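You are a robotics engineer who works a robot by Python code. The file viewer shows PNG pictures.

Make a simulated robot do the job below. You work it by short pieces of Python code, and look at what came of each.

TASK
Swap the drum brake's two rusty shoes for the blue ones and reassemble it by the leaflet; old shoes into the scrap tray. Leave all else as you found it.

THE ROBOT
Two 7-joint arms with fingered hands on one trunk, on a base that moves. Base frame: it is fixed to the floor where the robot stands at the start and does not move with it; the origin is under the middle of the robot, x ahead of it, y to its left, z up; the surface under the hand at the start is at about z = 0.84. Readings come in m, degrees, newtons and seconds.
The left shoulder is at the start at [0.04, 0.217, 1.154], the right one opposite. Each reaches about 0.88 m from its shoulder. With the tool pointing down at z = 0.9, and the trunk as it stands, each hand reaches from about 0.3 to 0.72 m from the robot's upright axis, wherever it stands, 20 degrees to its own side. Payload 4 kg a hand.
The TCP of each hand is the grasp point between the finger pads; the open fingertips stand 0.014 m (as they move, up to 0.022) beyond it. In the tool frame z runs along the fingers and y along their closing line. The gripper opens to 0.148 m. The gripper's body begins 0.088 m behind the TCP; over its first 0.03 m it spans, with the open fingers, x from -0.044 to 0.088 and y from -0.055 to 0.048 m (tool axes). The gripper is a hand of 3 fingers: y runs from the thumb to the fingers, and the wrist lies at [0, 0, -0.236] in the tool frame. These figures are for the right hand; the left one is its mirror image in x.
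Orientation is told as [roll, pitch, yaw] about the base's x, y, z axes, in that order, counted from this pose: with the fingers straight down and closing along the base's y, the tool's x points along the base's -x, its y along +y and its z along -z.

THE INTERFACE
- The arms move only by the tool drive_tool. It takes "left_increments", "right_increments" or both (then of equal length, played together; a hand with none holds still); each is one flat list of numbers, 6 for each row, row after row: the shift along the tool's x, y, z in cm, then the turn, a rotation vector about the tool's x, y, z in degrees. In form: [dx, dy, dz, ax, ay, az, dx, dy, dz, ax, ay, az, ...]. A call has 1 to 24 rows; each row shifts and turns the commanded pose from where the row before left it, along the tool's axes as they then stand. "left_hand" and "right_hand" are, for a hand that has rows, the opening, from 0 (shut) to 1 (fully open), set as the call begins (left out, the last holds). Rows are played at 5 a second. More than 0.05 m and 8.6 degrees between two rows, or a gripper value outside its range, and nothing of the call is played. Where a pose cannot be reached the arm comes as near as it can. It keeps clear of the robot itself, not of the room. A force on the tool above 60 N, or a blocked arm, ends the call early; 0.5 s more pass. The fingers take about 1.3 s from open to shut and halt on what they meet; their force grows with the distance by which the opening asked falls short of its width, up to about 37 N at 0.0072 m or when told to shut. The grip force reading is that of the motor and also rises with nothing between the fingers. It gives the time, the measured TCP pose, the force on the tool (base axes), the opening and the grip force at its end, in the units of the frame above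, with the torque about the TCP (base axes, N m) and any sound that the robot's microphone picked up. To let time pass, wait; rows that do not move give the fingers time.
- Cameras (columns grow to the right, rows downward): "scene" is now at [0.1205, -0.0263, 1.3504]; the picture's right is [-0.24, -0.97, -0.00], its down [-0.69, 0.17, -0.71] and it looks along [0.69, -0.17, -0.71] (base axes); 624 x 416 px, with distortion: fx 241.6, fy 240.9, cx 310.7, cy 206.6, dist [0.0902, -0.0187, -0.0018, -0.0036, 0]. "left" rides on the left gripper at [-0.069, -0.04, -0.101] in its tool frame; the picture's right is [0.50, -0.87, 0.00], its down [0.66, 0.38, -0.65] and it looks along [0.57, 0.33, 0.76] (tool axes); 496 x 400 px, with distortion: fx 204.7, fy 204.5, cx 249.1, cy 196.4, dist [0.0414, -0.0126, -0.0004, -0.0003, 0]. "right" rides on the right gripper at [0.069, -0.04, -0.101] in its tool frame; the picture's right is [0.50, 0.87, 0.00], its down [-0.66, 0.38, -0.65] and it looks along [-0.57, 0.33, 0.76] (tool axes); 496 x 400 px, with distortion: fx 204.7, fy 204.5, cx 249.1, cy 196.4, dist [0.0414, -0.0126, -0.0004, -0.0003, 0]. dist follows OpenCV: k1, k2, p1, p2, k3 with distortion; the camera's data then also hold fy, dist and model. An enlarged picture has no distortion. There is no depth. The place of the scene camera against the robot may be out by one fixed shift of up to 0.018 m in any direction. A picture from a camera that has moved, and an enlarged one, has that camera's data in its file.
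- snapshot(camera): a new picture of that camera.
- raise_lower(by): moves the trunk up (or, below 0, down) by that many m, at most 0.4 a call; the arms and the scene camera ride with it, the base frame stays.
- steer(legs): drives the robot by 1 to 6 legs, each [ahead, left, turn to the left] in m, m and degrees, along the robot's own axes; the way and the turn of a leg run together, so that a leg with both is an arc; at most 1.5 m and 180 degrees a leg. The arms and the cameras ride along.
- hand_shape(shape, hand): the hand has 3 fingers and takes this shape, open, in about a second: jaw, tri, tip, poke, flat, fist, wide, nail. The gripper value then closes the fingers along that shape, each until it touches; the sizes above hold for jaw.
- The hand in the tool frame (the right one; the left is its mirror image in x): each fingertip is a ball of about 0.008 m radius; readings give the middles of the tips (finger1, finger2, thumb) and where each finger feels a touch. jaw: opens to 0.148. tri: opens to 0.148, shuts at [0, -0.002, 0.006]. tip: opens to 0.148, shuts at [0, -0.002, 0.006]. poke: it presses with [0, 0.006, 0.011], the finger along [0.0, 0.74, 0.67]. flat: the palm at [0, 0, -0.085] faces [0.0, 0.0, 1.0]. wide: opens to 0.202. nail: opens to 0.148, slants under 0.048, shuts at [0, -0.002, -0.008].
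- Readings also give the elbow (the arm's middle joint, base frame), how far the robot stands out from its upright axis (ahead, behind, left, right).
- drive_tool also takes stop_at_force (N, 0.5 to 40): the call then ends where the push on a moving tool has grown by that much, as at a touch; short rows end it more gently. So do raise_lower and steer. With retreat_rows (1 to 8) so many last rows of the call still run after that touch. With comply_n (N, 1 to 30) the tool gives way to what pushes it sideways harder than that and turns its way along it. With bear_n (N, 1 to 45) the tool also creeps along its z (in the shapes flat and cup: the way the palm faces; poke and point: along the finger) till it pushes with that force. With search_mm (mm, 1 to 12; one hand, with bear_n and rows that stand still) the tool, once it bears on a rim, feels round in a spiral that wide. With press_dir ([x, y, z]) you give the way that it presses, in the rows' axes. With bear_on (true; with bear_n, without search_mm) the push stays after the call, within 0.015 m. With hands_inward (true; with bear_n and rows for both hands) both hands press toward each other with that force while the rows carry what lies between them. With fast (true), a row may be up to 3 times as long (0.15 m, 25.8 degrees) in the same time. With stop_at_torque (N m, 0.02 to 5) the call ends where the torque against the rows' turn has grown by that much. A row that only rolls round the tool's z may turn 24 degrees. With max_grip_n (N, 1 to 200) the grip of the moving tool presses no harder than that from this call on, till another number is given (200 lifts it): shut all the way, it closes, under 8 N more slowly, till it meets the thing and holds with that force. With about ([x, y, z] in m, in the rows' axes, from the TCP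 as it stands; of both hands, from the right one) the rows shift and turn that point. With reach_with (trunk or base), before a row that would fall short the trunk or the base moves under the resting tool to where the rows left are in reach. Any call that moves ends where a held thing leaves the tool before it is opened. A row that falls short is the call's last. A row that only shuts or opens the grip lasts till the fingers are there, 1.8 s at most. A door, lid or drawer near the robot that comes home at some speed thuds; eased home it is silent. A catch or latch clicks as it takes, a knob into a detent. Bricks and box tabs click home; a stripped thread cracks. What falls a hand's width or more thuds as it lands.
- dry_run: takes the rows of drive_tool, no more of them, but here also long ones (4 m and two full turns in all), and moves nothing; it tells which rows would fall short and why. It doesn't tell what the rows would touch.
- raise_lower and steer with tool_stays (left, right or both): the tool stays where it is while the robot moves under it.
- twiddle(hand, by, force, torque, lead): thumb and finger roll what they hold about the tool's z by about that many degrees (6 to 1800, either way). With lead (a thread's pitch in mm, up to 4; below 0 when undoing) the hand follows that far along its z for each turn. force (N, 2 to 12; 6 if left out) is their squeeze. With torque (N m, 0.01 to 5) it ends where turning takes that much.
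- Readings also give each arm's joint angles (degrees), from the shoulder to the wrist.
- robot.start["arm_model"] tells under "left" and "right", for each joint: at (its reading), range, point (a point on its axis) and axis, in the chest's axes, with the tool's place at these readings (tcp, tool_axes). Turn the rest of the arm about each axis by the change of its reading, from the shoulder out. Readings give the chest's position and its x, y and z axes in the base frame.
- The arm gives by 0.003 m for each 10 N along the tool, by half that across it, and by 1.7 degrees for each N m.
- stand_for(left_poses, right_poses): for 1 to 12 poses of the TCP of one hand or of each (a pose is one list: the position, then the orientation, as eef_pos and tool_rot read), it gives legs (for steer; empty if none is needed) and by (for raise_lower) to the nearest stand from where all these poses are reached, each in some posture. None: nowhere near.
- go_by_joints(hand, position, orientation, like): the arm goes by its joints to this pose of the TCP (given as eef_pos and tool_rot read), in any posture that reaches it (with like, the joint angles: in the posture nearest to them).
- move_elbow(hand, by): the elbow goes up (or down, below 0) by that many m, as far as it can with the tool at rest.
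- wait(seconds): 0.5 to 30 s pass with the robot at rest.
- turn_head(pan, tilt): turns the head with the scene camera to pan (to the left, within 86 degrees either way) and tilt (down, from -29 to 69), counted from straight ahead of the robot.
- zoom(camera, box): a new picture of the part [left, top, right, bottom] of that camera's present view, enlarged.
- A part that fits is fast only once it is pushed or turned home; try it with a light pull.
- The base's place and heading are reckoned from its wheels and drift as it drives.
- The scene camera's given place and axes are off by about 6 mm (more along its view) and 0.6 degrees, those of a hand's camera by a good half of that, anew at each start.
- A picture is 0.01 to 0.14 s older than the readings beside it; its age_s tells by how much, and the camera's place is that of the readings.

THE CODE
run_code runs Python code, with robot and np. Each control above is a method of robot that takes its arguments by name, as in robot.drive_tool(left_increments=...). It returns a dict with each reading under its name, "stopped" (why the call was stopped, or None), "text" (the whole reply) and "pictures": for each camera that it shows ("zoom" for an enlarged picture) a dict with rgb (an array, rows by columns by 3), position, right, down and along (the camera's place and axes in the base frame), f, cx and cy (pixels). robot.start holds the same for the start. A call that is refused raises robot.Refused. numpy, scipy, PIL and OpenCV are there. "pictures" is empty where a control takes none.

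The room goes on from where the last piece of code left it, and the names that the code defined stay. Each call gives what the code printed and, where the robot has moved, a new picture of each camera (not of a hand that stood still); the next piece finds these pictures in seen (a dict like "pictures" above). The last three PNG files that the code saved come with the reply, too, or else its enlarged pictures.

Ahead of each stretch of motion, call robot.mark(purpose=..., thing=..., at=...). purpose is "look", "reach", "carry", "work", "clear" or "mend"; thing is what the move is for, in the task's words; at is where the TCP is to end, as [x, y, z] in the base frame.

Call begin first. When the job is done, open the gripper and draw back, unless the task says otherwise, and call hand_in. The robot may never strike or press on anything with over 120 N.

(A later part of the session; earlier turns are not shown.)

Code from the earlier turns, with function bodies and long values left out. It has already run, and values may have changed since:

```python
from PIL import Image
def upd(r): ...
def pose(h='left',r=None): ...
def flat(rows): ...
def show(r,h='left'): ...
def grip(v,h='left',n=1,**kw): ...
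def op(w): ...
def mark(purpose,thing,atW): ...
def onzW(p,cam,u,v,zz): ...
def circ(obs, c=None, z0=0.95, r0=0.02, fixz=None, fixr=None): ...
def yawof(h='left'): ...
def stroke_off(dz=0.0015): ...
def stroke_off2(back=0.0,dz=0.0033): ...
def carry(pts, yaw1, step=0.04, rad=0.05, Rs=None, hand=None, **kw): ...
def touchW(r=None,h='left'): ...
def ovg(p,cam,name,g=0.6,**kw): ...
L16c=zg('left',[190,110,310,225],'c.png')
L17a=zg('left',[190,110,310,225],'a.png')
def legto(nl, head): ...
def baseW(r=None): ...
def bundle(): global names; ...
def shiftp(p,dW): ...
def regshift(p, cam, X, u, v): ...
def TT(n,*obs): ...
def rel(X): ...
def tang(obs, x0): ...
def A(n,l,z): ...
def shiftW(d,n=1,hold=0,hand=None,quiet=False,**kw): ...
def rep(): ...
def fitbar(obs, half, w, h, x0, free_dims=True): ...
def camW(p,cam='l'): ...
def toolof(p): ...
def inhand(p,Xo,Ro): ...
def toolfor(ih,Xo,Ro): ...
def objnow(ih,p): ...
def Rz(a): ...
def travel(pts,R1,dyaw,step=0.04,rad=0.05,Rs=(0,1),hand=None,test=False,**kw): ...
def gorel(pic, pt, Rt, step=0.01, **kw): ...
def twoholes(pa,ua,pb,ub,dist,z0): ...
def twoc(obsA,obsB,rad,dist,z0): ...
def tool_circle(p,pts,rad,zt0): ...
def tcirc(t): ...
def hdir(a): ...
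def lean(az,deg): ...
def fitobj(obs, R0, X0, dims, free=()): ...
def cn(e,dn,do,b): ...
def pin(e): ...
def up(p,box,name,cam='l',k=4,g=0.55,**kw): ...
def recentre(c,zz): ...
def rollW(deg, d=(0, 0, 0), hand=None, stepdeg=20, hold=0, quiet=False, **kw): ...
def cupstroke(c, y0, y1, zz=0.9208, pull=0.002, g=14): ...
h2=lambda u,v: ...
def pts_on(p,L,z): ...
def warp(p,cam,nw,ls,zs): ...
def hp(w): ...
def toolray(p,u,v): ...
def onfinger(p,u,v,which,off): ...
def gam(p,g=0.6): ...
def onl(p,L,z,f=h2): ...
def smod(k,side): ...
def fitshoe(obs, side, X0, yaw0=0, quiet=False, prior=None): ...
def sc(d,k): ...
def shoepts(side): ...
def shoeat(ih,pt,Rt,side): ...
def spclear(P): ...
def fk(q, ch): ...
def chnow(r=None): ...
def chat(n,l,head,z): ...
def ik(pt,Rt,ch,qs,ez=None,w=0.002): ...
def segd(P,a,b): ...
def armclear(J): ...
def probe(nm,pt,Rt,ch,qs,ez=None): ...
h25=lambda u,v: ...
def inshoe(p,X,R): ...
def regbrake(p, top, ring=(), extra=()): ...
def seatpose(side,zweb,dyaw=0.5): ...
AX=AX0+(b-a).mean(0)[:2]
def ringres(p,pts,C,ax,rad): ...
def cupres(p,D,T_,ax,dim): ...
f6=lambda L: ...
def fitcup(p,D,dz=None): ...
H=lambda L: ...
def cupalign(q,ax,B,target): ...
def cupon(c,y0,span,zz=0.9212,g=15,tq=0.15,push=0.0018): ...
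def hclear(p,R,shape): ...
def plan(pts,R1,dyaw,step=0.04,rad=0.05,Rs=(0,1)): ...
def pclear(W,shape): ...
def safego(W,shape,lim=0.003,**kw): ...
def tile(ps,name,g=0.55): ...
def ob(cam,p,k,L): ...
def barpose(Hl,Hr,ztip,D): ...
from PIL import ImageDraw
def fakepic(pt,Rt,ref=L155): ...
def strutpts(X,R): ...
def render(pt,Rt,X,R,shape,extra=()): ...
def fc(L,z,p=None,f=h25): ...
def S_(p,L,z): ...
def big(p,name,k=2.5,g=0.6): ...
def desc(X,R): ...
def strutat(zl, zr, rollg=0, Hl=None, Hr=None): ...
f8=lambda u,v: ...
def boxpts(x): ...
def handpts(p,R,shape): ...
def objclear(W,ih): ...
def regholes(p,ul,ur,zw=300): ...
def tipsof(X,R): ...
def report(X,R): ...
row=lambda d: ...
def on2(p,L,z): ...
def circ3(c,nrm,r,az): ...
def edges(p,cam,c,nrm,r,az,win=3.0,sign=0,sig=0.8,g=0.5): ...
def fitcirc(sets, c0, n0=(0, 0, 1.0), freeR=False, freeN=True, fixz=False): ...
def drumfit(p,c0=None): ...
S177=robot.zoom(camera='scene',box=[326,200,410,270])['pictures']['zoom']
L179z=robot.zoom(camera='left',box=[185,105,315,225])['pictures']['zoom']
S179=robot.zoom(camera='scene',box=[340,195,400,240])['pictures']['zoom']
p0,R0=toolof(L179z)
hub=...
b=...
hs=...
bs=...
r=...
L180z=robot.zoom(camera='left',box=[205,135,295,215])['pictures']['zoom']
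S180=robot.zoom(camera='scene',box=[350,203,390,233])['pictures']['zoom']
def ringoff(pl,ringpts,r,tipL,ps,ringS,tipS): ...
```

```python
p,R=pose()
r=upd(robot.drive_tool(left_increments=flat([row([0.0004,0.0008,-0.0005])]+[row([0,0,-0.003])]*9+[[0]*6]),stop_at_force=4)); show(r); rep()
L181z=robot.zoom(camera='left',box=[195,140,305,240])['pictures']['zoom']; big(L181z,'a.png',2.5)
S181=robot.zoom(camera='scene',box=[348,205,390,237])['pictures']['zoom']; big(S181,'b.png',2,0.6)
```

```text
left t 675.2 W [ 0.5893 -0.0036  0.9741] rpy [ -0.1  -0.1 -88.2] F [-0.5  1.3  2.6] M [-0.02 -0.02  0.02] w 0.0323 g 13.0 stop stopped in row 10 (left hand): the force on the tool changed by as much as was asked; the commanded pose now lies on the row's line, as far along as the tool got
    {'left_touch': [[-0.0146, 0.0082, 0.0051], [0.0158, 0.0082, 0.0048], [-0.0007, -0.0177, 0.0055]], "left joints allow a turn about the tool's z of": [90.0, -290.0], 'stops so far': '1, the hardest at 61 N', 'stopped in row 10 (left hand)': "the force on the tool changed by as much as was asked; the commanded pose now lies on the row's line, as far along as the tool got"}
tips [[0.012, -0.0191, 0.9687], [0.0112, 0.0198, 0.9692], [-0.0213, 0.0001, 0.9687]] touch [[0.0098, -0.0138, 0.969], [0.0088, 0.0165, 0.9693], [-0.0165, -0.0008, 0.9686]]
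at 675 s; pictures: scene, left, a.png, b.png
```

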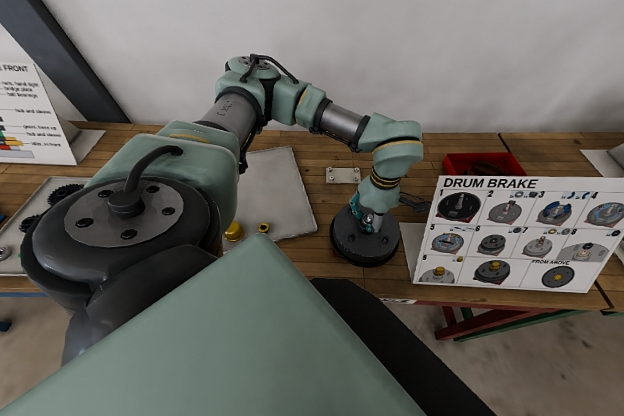

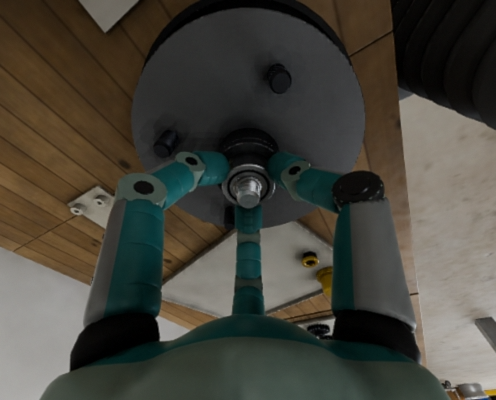

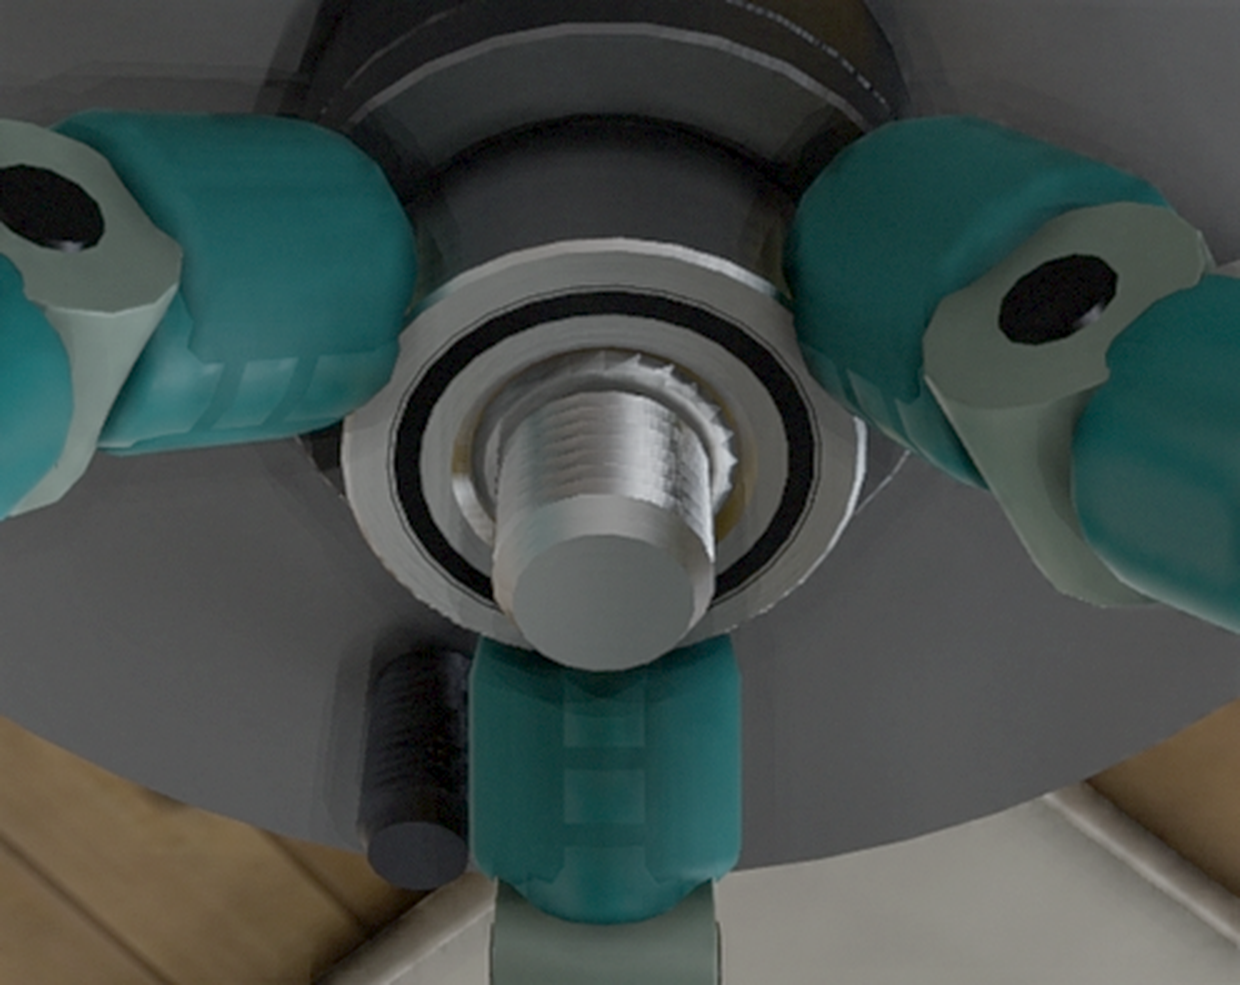

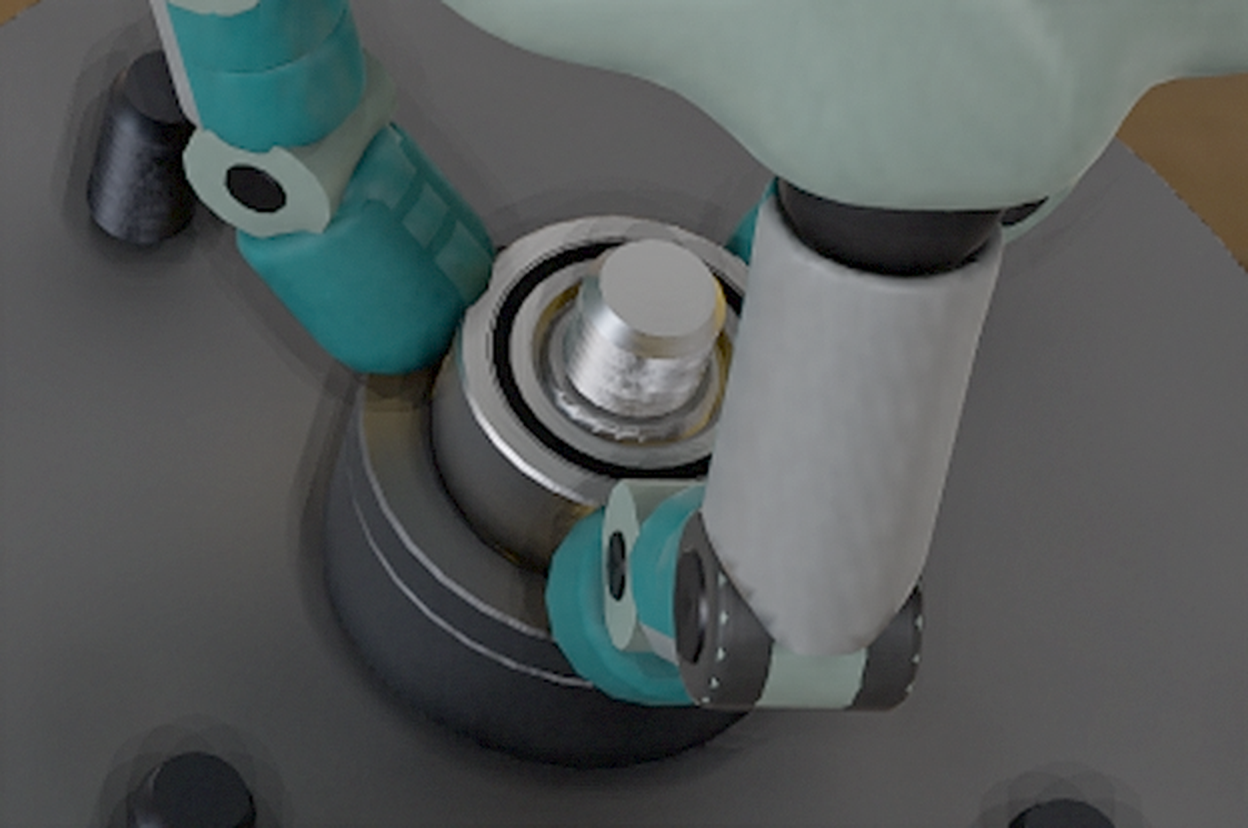

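```python
mark('clear','outer bearing',A(0,0,0.99))
r=grip(op(0.041),n=1); rep()
L182z=robot.zoom(camera='left',box=[195,140,305,240])['pictures']['zoom']; big(L182z,'a.png',2.5)
S182=robot.zoom(camera='scene',box=[348,205,390,237])['pictures']['zoom']; big(S182,'b.png',2,0.6)
```

```text
left t 677.1 W [ 0.5913 -0.0021  0.974 ] rpy [  0.   -0.1 -88.2] F [ 0.2 -0.  -0.4] M [-0.01 -0.    0.01] w 0.0416 g 0.0 stop None
    {'left_mean force': [-0.32, 0.26, 0.15], 'right_mean force': [-0.07, -0.2, 0.18], "left joints allow a turn about the tool's z of": [90.0, -290.0], 'stops so far': '1, the hardest at 61 N'}
tips [[0.0177, -0.0222, 0.9694], [0.0159, 0.0261, 0.9674], [-0.0255, 0.001, 0.9674]] touch []
at 677 s; pictures: scene, left, a.png, b.png
```

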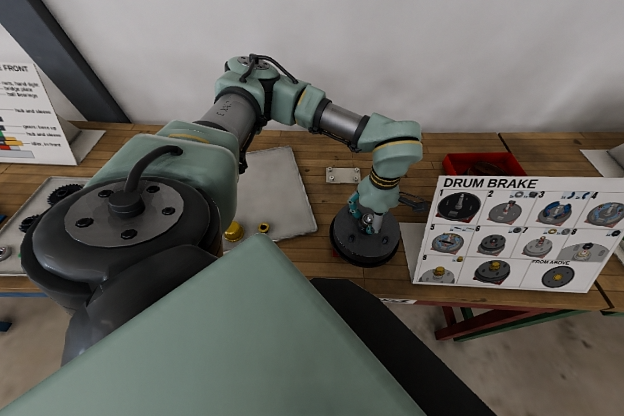

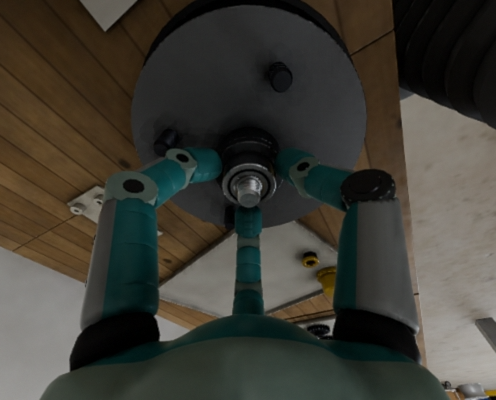

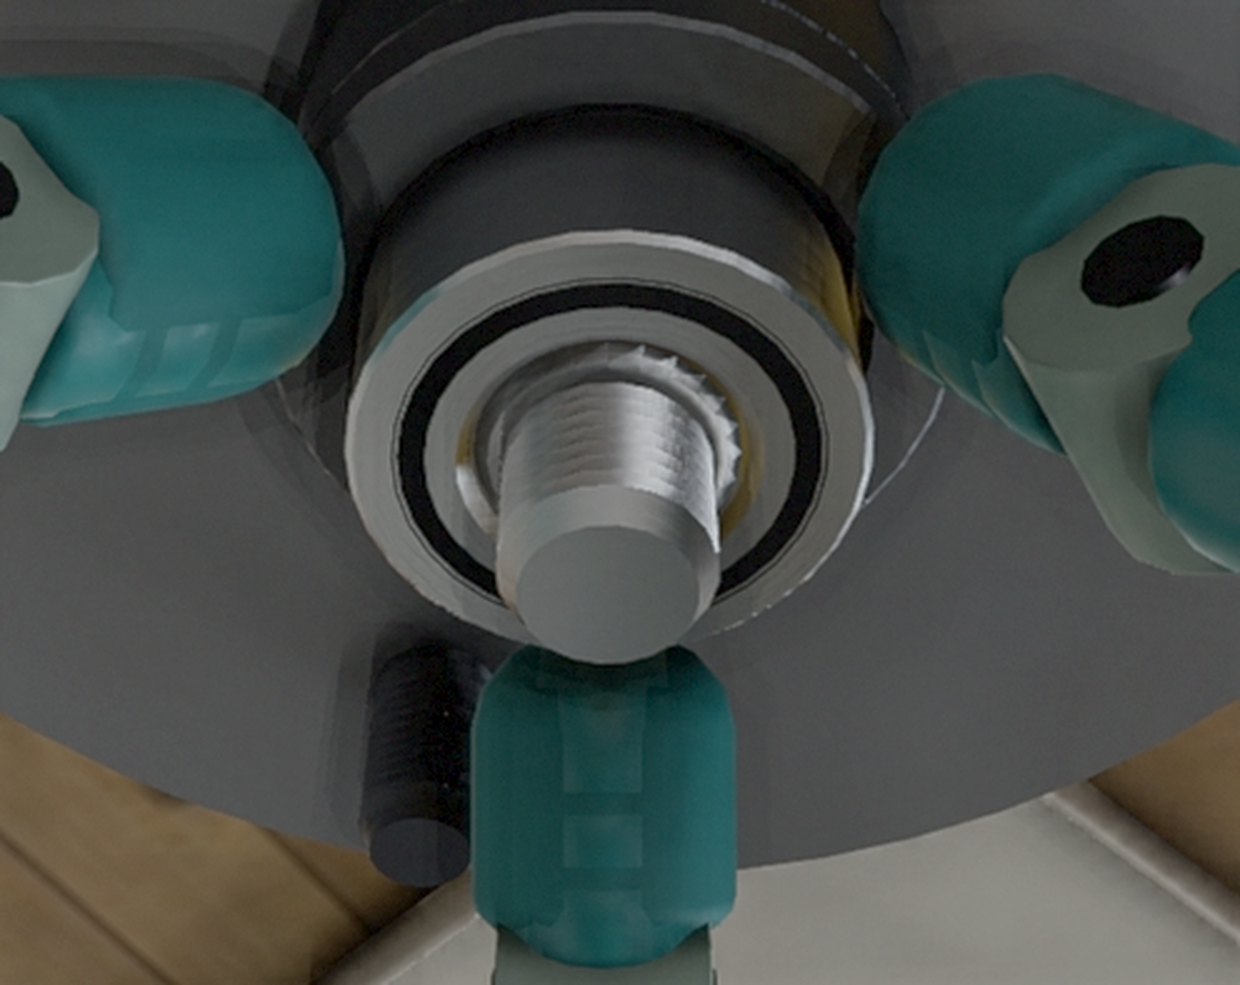

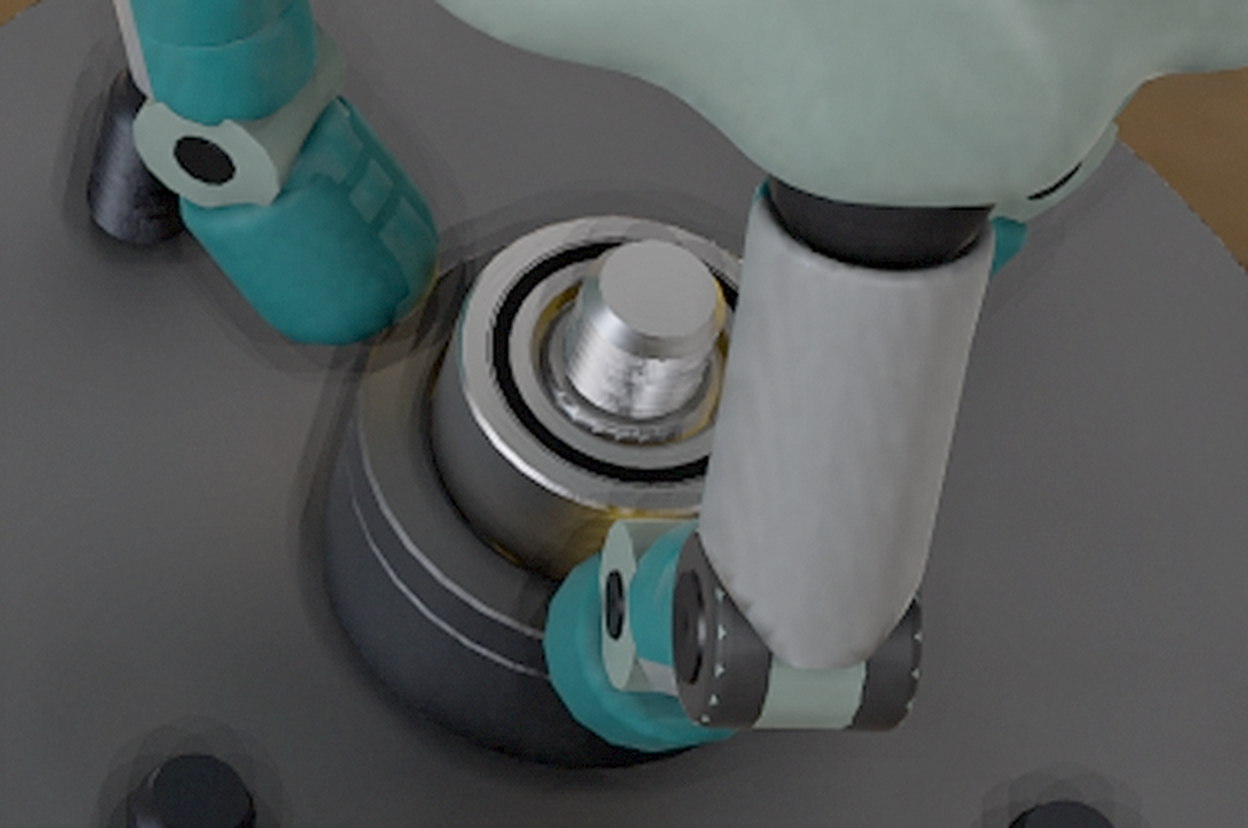

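```python
names=['L7a','L8a','L9a','L10a','L10b','L10c','L10d','L13a','L14a','L14b','L15a','L16a','L16c','L17a','L18a','L19a','L20a','L21a','L21b','L22a']
im=Image.new('RGB',(5*300,4*240)); d=ImageDraw.Draw(im)
for i,k in enumerate(names):
    p=globals()[k]; im.paste(Image.fromarray(gam(p)).resize((300,240)),(300*(i%5),240*(i//5))); d.text((300*(i%5)+4,240*(i//5)+4),k+' '+str(toolof(p)[0].round(3)),fill=(255,0,0))
im.save('a.png')
```

```text
at 677 s; pictures: a.png
```

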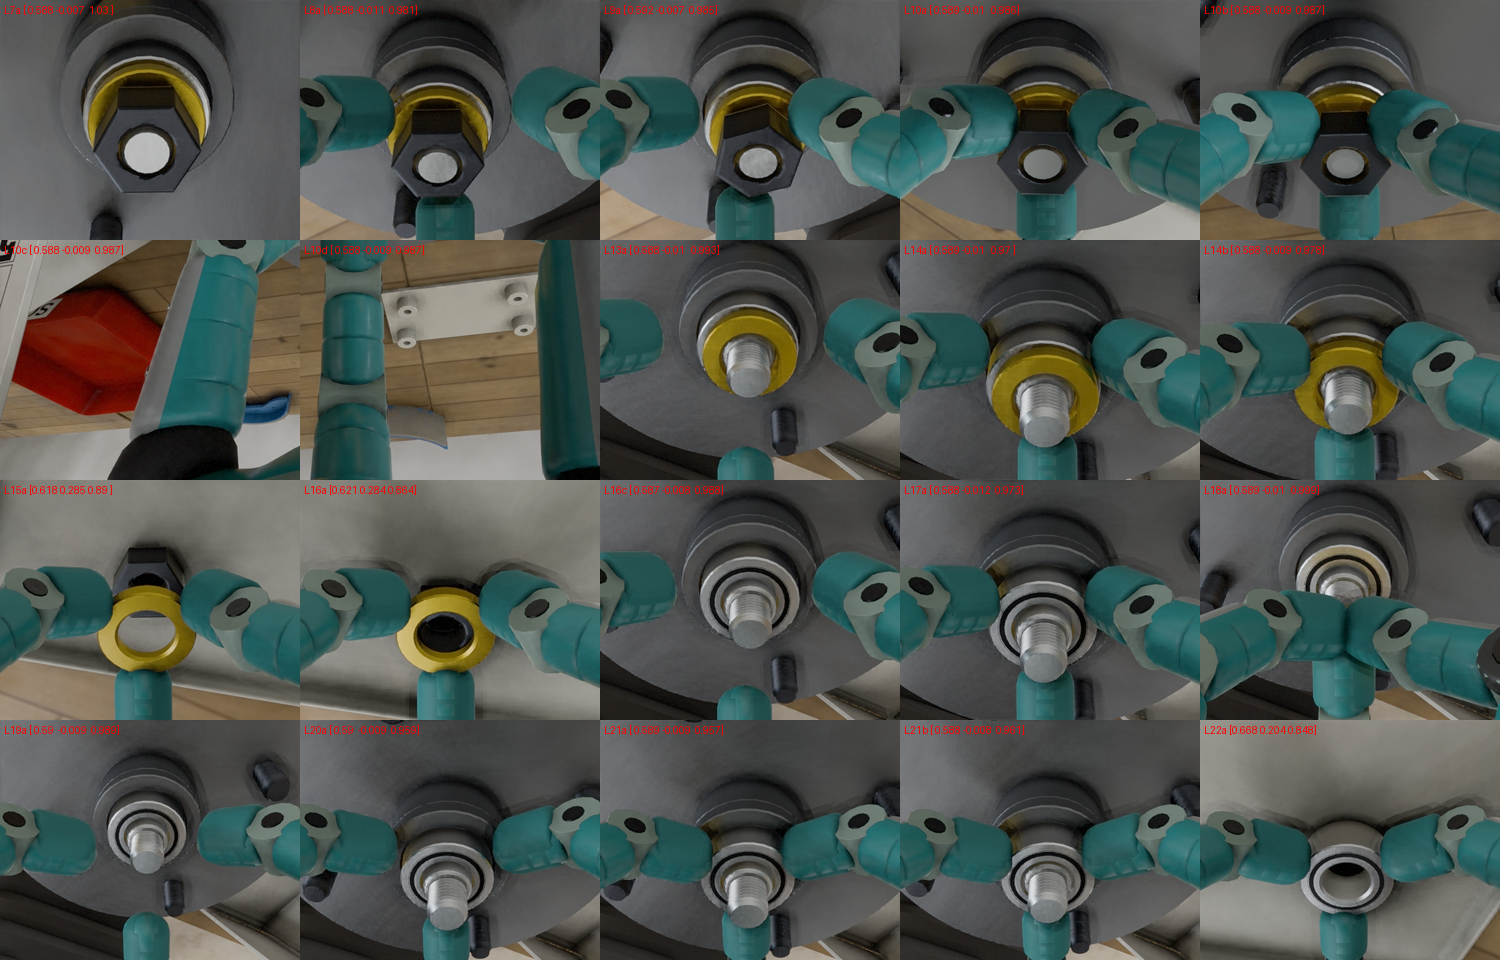

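```python
big(L17a,'a.png',2.5); big(L16c,'b.png',2.5); print(toolof(L17a)[0],toolof(L16c)[0])
```

```text
[ 0.5884 -0.0115  0.9733] [ 0.5874 -0.0076  0.9885]
at 677 s; pictures: a.png, b.png
```

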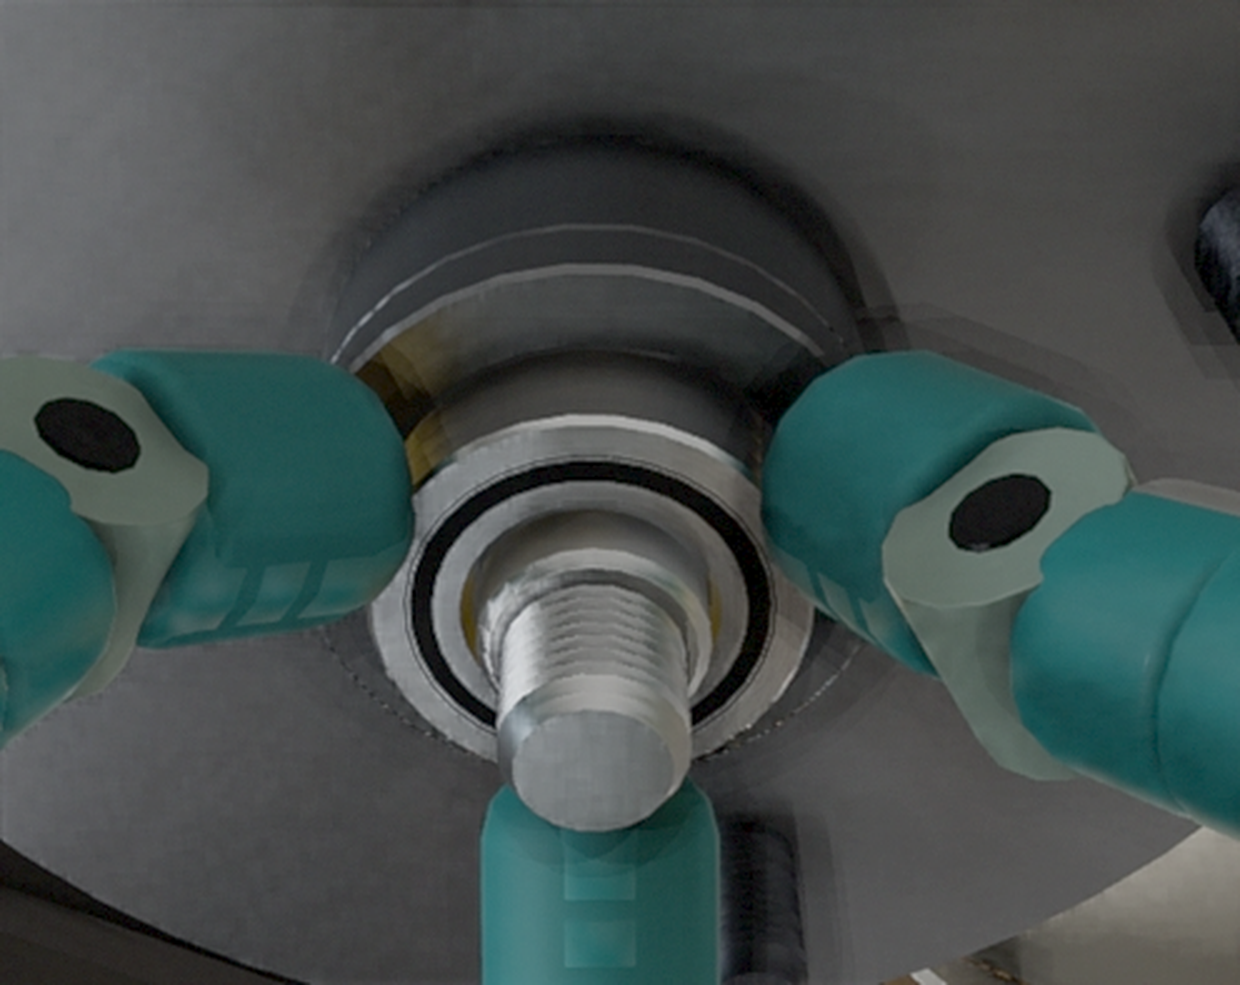

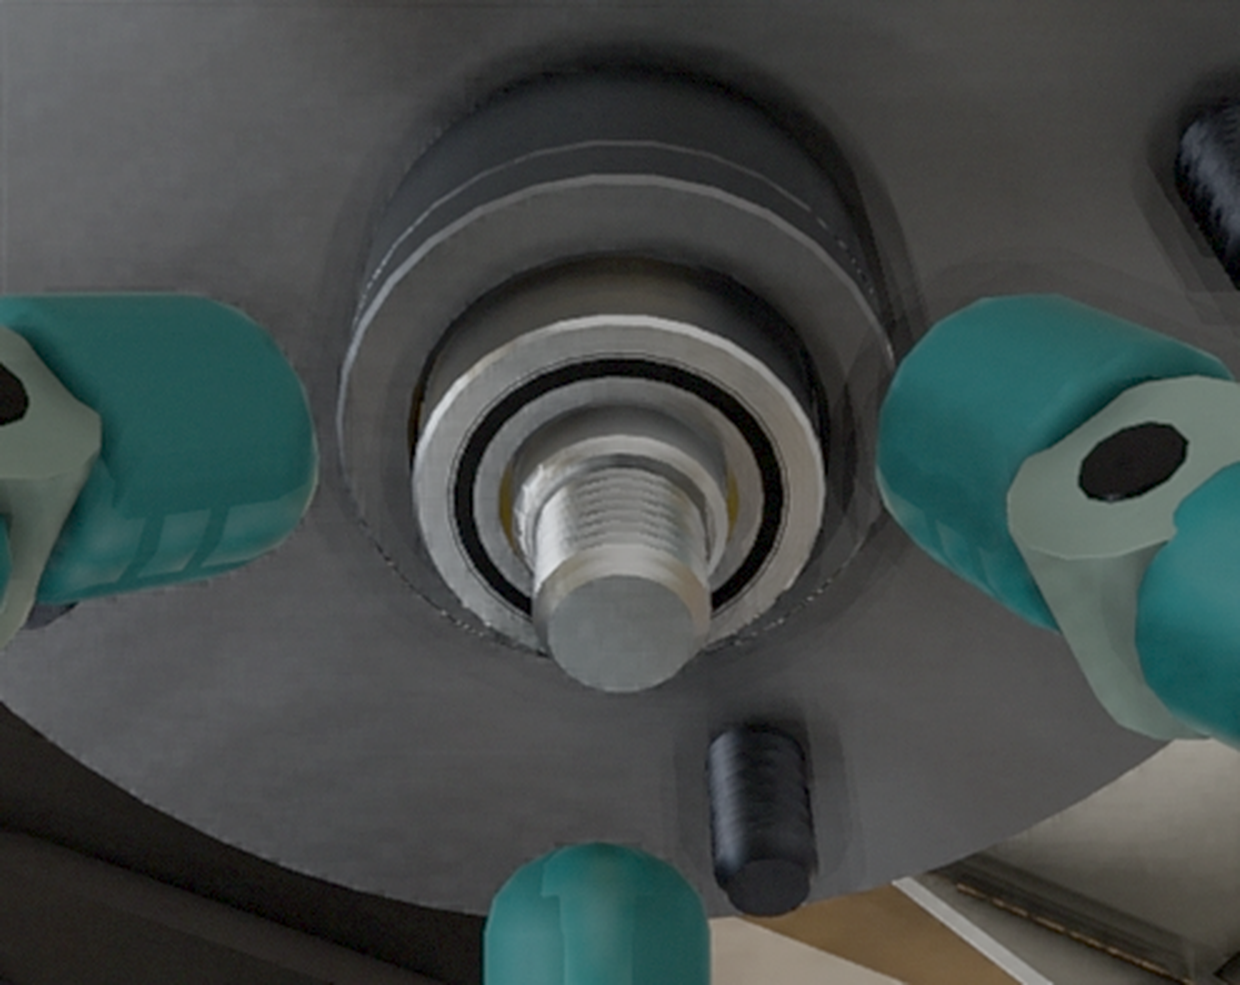

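```python
def fitring(p,cam,c,r,az,win=(6,3,2),sign=0,freeR=False,fixz=True,sig=1.0):
    c=np.array(c,float); dr=0
    for w in win:
        E=edges(p,cam,c,np.array([0,0,1.]),r+dr,list(az),win=w,sign=sign,sig=sig)
        c,_,dr,e=fitcirc([(p,cam,0,r,E)],c,freeN=False,fixz=fixz,freeR=freeR); dr=dr if freeR else 0
    return c,r+dr,e,E
def showE(p,Es,name,k=2.5):
    im=Image.fromarray(gam(p)).resize((int(p['rgb'].shape[1]*k),int(p['rgb'].shape[0]*k)),Image.LANCZOS); d=ImageDraw.Draw(im)
    for E in Es:
        for e in E: u,v=(e[1]+0.5)*k-0.5; d.ellipse([u-3,v-3,u+3,v+3],fill=(255,0,0))
    im.save(name)
p=L182z; p0,R0=toolof(p)
tip=fc([(518,592),(700,592),(609,525),(609,663),(545,546),(673,546),(545,642),(673,642)],0.9865,p); print('tip',tip)
sh=np.r_[AX-tip['c'],0]; q=shiftp(p,sh)
bb=circ([('l',q,[h25(*uv) for uv in [(399,452),(821,452),(610,282),(460,332),(760,334),(450,560),(770,560)]])],fixr=0.0143,z0=0.972); print('bearing',bb,(bb['c']-AX)*1000)
for zb in (0.9705,0.9715,0.9725): c=fc([(399,452),(821,452),(610,282),(460,332),(760,334),(450,560),(770,560)],zb,q); print(zb,c['r'],(c['c']-AX)*1000)
for zh in (0.957,0.958,0.959): c=fc([(607,11),(470,38),(350,118),(750,42),(870,120),(278,385),(335,482),(943,392),(880,492)],zh,q); print('hub',zh,c['r'],(c['c']-AX)*1000,c['rms'])
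print('sh',sh)
S182b=robot.zoom(camera='scene',box=[326,200,410,270])['pictures']['zoom']
qs_=shiftp(S177,regshift(S177,'s',A(0,0,0.9865),*h2(657,198)))
c1,r1,e1,E1=fitring(qs_,'s',A(0,0,0.958),0.0246,np.r_[60:301:8],win=(4,2,2),freeR=True); print('scene hub',rel(c1),r1,e1)
c2,r2,e2,E2=fitring(qs_,'s',A(0,0,0.9338),0.0868,np.r_[-100:60:5],win=(4,2,2),freeR=True); print('scene drum',rel(c2),r2,e2)
showE(S177,[E1,E2],'a.png',2)
```

```text
tip {'z': 0.9865, 'r': np.float64(0.0056), 'c': array([ 0.5896, -0.003 ]), 'rms': np.float64(0.04)}
bearing {'z': np.float64(0.9716), 'r': 0.0143, 'c': array([ 0.5886, -0.0032]), 'rms': np.float64(0.04)} [0.383  0.8737]
0.9705 0.0145 [0.8005 1.6504]
0.9715 0.0143 [0.4358 0.9719]
0.9725 0.0142 [0.0711 0.2934]
hub 0.957 0.0253 [0.2078 0.8196] 0.2
hub 0.958 0.0251 [-0.1122  0.2221] 0.2
hub 0.959 0.0249 [-0.4321 -0.3755] 0.19
sh [-0.0015 -0.001   0.    ]
scene hub [ 0.0001 -0.0003  0.958 ] 0.024883683324222167 0.18
scene drum [0.0006 0.     0.9338] 0.08722945338784696 0.27
at 677 s; pictures: a.png
```

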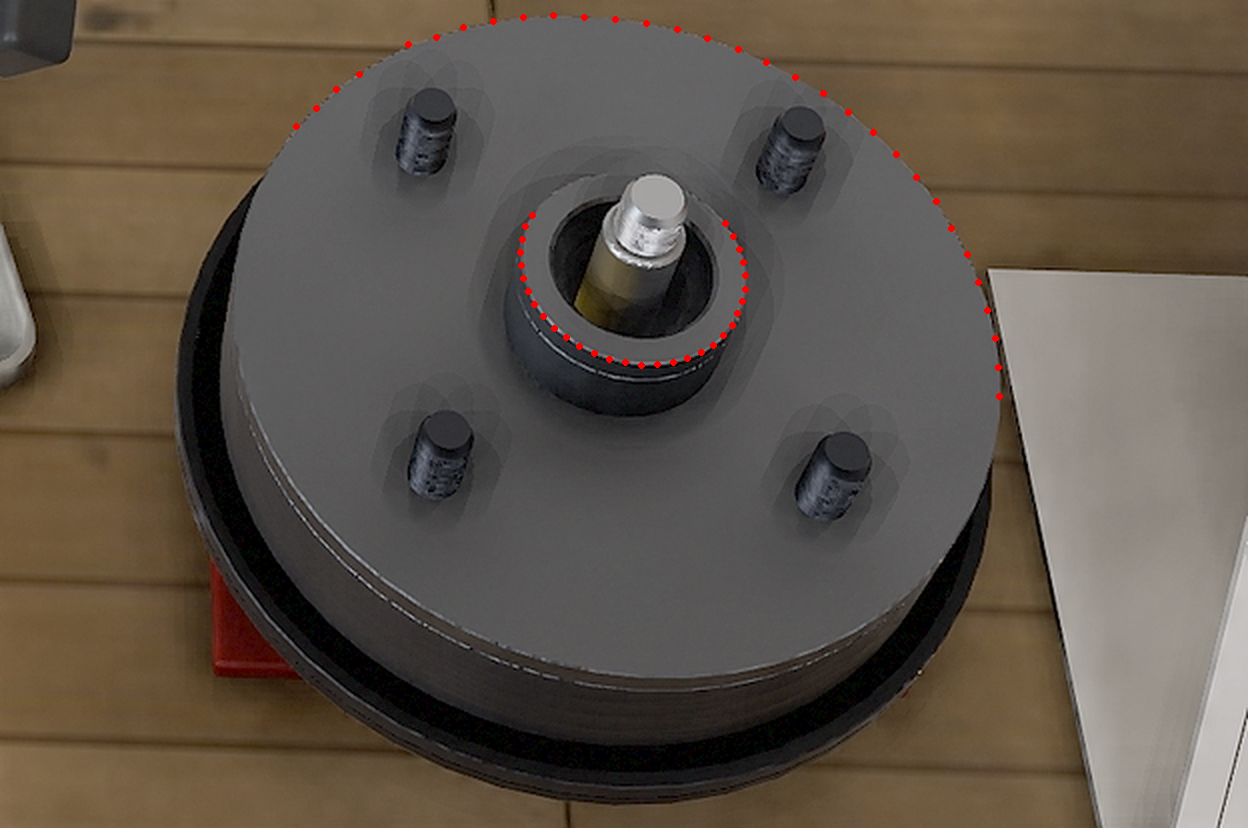

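```python
off=AX-(p0+sh)[:2]; print(off*1000)
mark('work','outer bearing',A(0,0,0.982))
p,R=pose()
r=upd(robot.drive_tool(left_increments=flat([row([off[0]/2,off[1]/2,0.009]),row([off[0]/2,off[1]/2,0.008])]))); show(r)
r=upd(robot.drive_tool(left_increments=flat([[0]*6]),left_hand=op(0.015))); show(r); rep()
r=shiftW([0,0,-0.009],n=4,stop_at_force=3); rep()
L183z=robot.zoom(camera='left',box=[195,130,305,230])['pictures']['zoom']; big(L183z,'a.png',2.5)
S183=robot.zoom(camera='scene',box=[348,205,390,237])['pictures']['zoom']; big(S183,'b.png',2,0.6)
```

```text
[-1.5585 -0.4312]
left t 678.1 W [ 0.5882 -0.0025  0.9902] rpy [  0.   -0.1 -88.2] F [0.3 0.4 0.7] M [ 0.01  0.01 -0.01] w 0.0416 g 0.0 stop None
    {"left joints allow a turn about the tool's z of": [90.0, -290.0], 'stops so far': '1, the hardest at 61 N'}
left t 679.6 W [ 0.5882 -0.0033  0.9935] rpy [  0.1  -0.3 -88.2] F [ 0.4 -0.3  6.3] M [ 0.02  0.01 -0.01] w 0.0176 g 4.7 stop None
    {'left_mean force': [0.9, 0.01, 2.22], 'left_touch': [[-0.0051, 0.004, 0.0075], [0.0052, 0.0032, 0.008], [0.0007, -0.0046, 0.0085]], 'right_mean force': [-0.06, 0.33, -0.15], "left joints allow a turn about the tool's z of": [90.0, -290.0], 'stops so far': '1, the hardest at 61 N'}
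tips [[0.0051, -0.008, 0.9917], [0.0046, 0.0104, 0.9908], [-0.0101, 0.0008, 0.9921]] touch [[0.0042, -0.0042, 0.986], [0.0031, 0.006, 0.9855], [-0.0045, 0.0013, 0.985]]
left t 680.7 W [ 0.5885 -0.0034  0.9937] rpy [  0.1  -0.3 -88.2] F [1.1 1.3 3.1] M [ 0.02 -0.06  0.  ] w 0.016 g 5.2 stop stopped in row 3 (left hand): the force on the tool changed by as much as was asked; the commanded pose now lies on the row's line, as far along as the tool got
    {'left_touch': [[-0.0037, 0.0027, 0.0081], [0.0067, 0.0024, 0.0085], None], "left joints allow a turn about the tool's z of": [90.0, -290.0], 'stops so far': '1, the hardest at 61 N', 'stopped in row 3 (left hand)': "the force on the tool changed by as much as was asked; the commanded pose now lies on the row's line, as far along as the tool got"}
tips [[0.0058, -0.0087, 0.9917], [0.0041, 0.0113, 0.9903], [-0.0122, -0.0001, 0.9901]] touch [[0.0031, -0.003, 0.9856], [0.0025, 0.0074, 0.9852]]
at 681 s; pictures: scene, left, a.png, b.png
```

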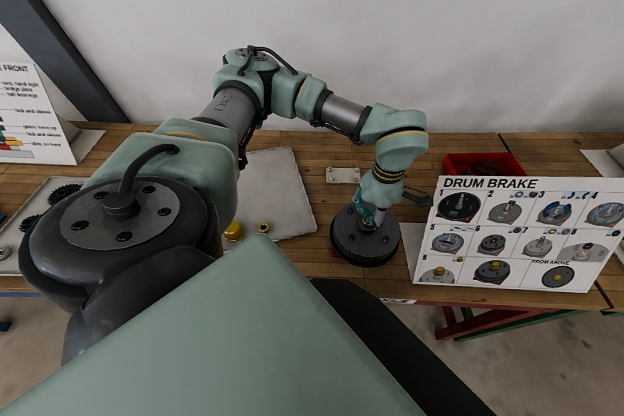

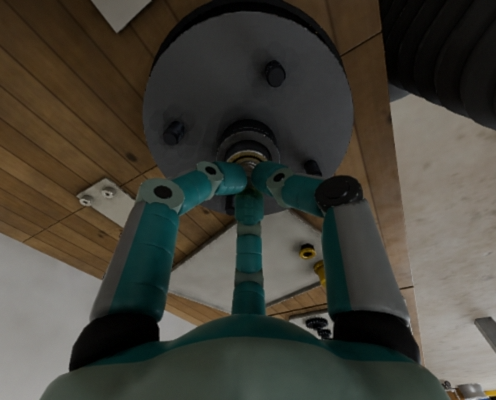

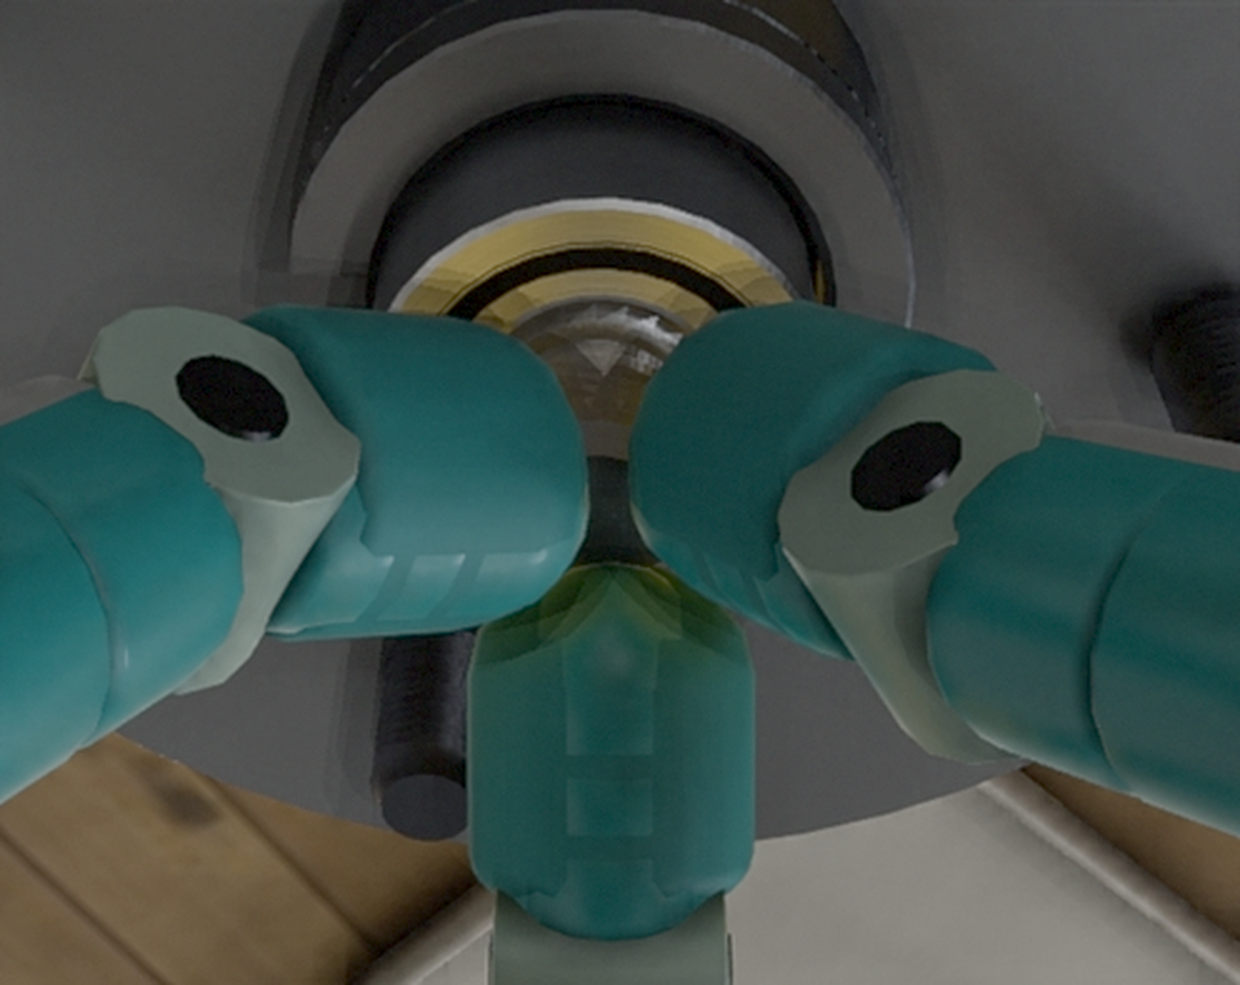

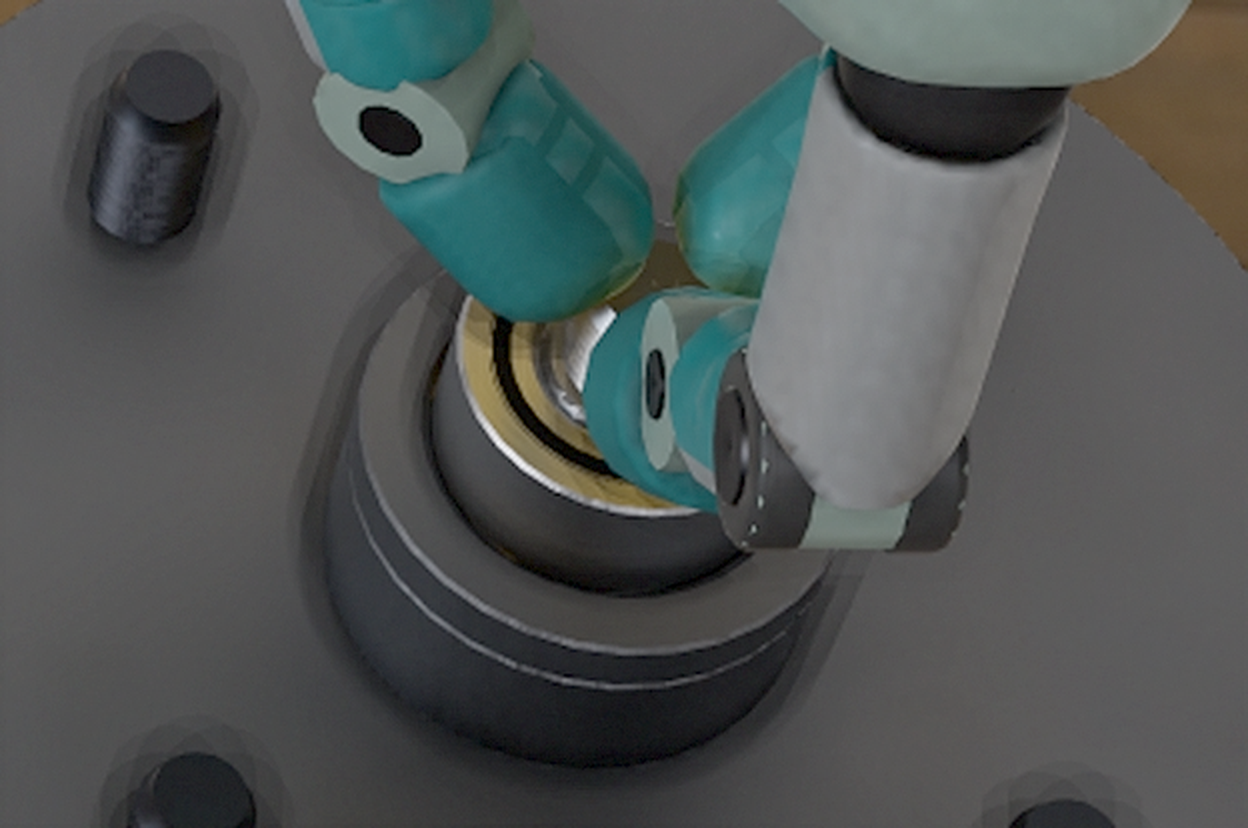

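```python
p,R=pose()
r=upd(robot.drive_tool(left_increments=flat([row([0,0,0.002]),[0]*6,[0]*6]),left_hand=op(0.020))); show(r); rep()
r=shiftW([0,0,-0.015],n=6,stop_at_force=3); rep()
L184z=robot.zoom(camera='left',box=[195,130,305,230])['pictures']['zoom']; big(L184z,'a.png',2.5)
S184=robot.zoom(camera='scene',box=[348,205,390,237])['pictures']['zoom']; big(S184,'b.png',2,0.6)
```

```text
left t 681.5 W [ 0.588  -0.004   0.9966] rpy [  0.1  -0.3 -88.2] F [-0.8 -1.  -0.5] M [0.   0.02 0.  ] w 0.019 g 0.1 stop None
    {'left_mean force': [0.3, 0.19, 0.34], 'right_mean force': [-0.3, -0.37, 0.19], "left joints allow a turn about the tool's z of": [90.0, -290.0], 'stops so far': '1, the hardest at 61 N'}
tips [[0.0098, -0.0142, 0.9908], [0.0073, 0.0156, 0.9904], [-0.0172, -0.0, 0.9911]] touch []
left t 683.4 W [ 0.5878 -0.0031  0.9831] rpy [  0.1  -0.3 -88.2] F [-1.1  0.1  1.4] M [ 0.   -0.01  0.  ] w 0.019 g 0.1 stop stopped in row 6 (left hand): the force on the tool changed by as much as was asked; the commanded pose now lies on the row's line, as far along as the tool got
    {'left_touch': [None, [0.0136, 0.0086, 0.0148], None], "left joints allow a turn about the tool's z of": [90.0, -290.0], 'stops so far': '1, the hardest at 61 N', 'stopped in row 6 (left hand)': "the force on the tool changed by as much as was asked; the commanded pose now lies on the row's line, as far along as the tool got"}
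tips [[0.0096, -0.0133, 0.9773], [0.0067, 0.017, 0.977], [-0.0187, 0.0002, 0.9771]] touch [[0.0079, 0.0147, 0.9682]]
at 683 s; pictures: scene, left, a.png, b.png
```

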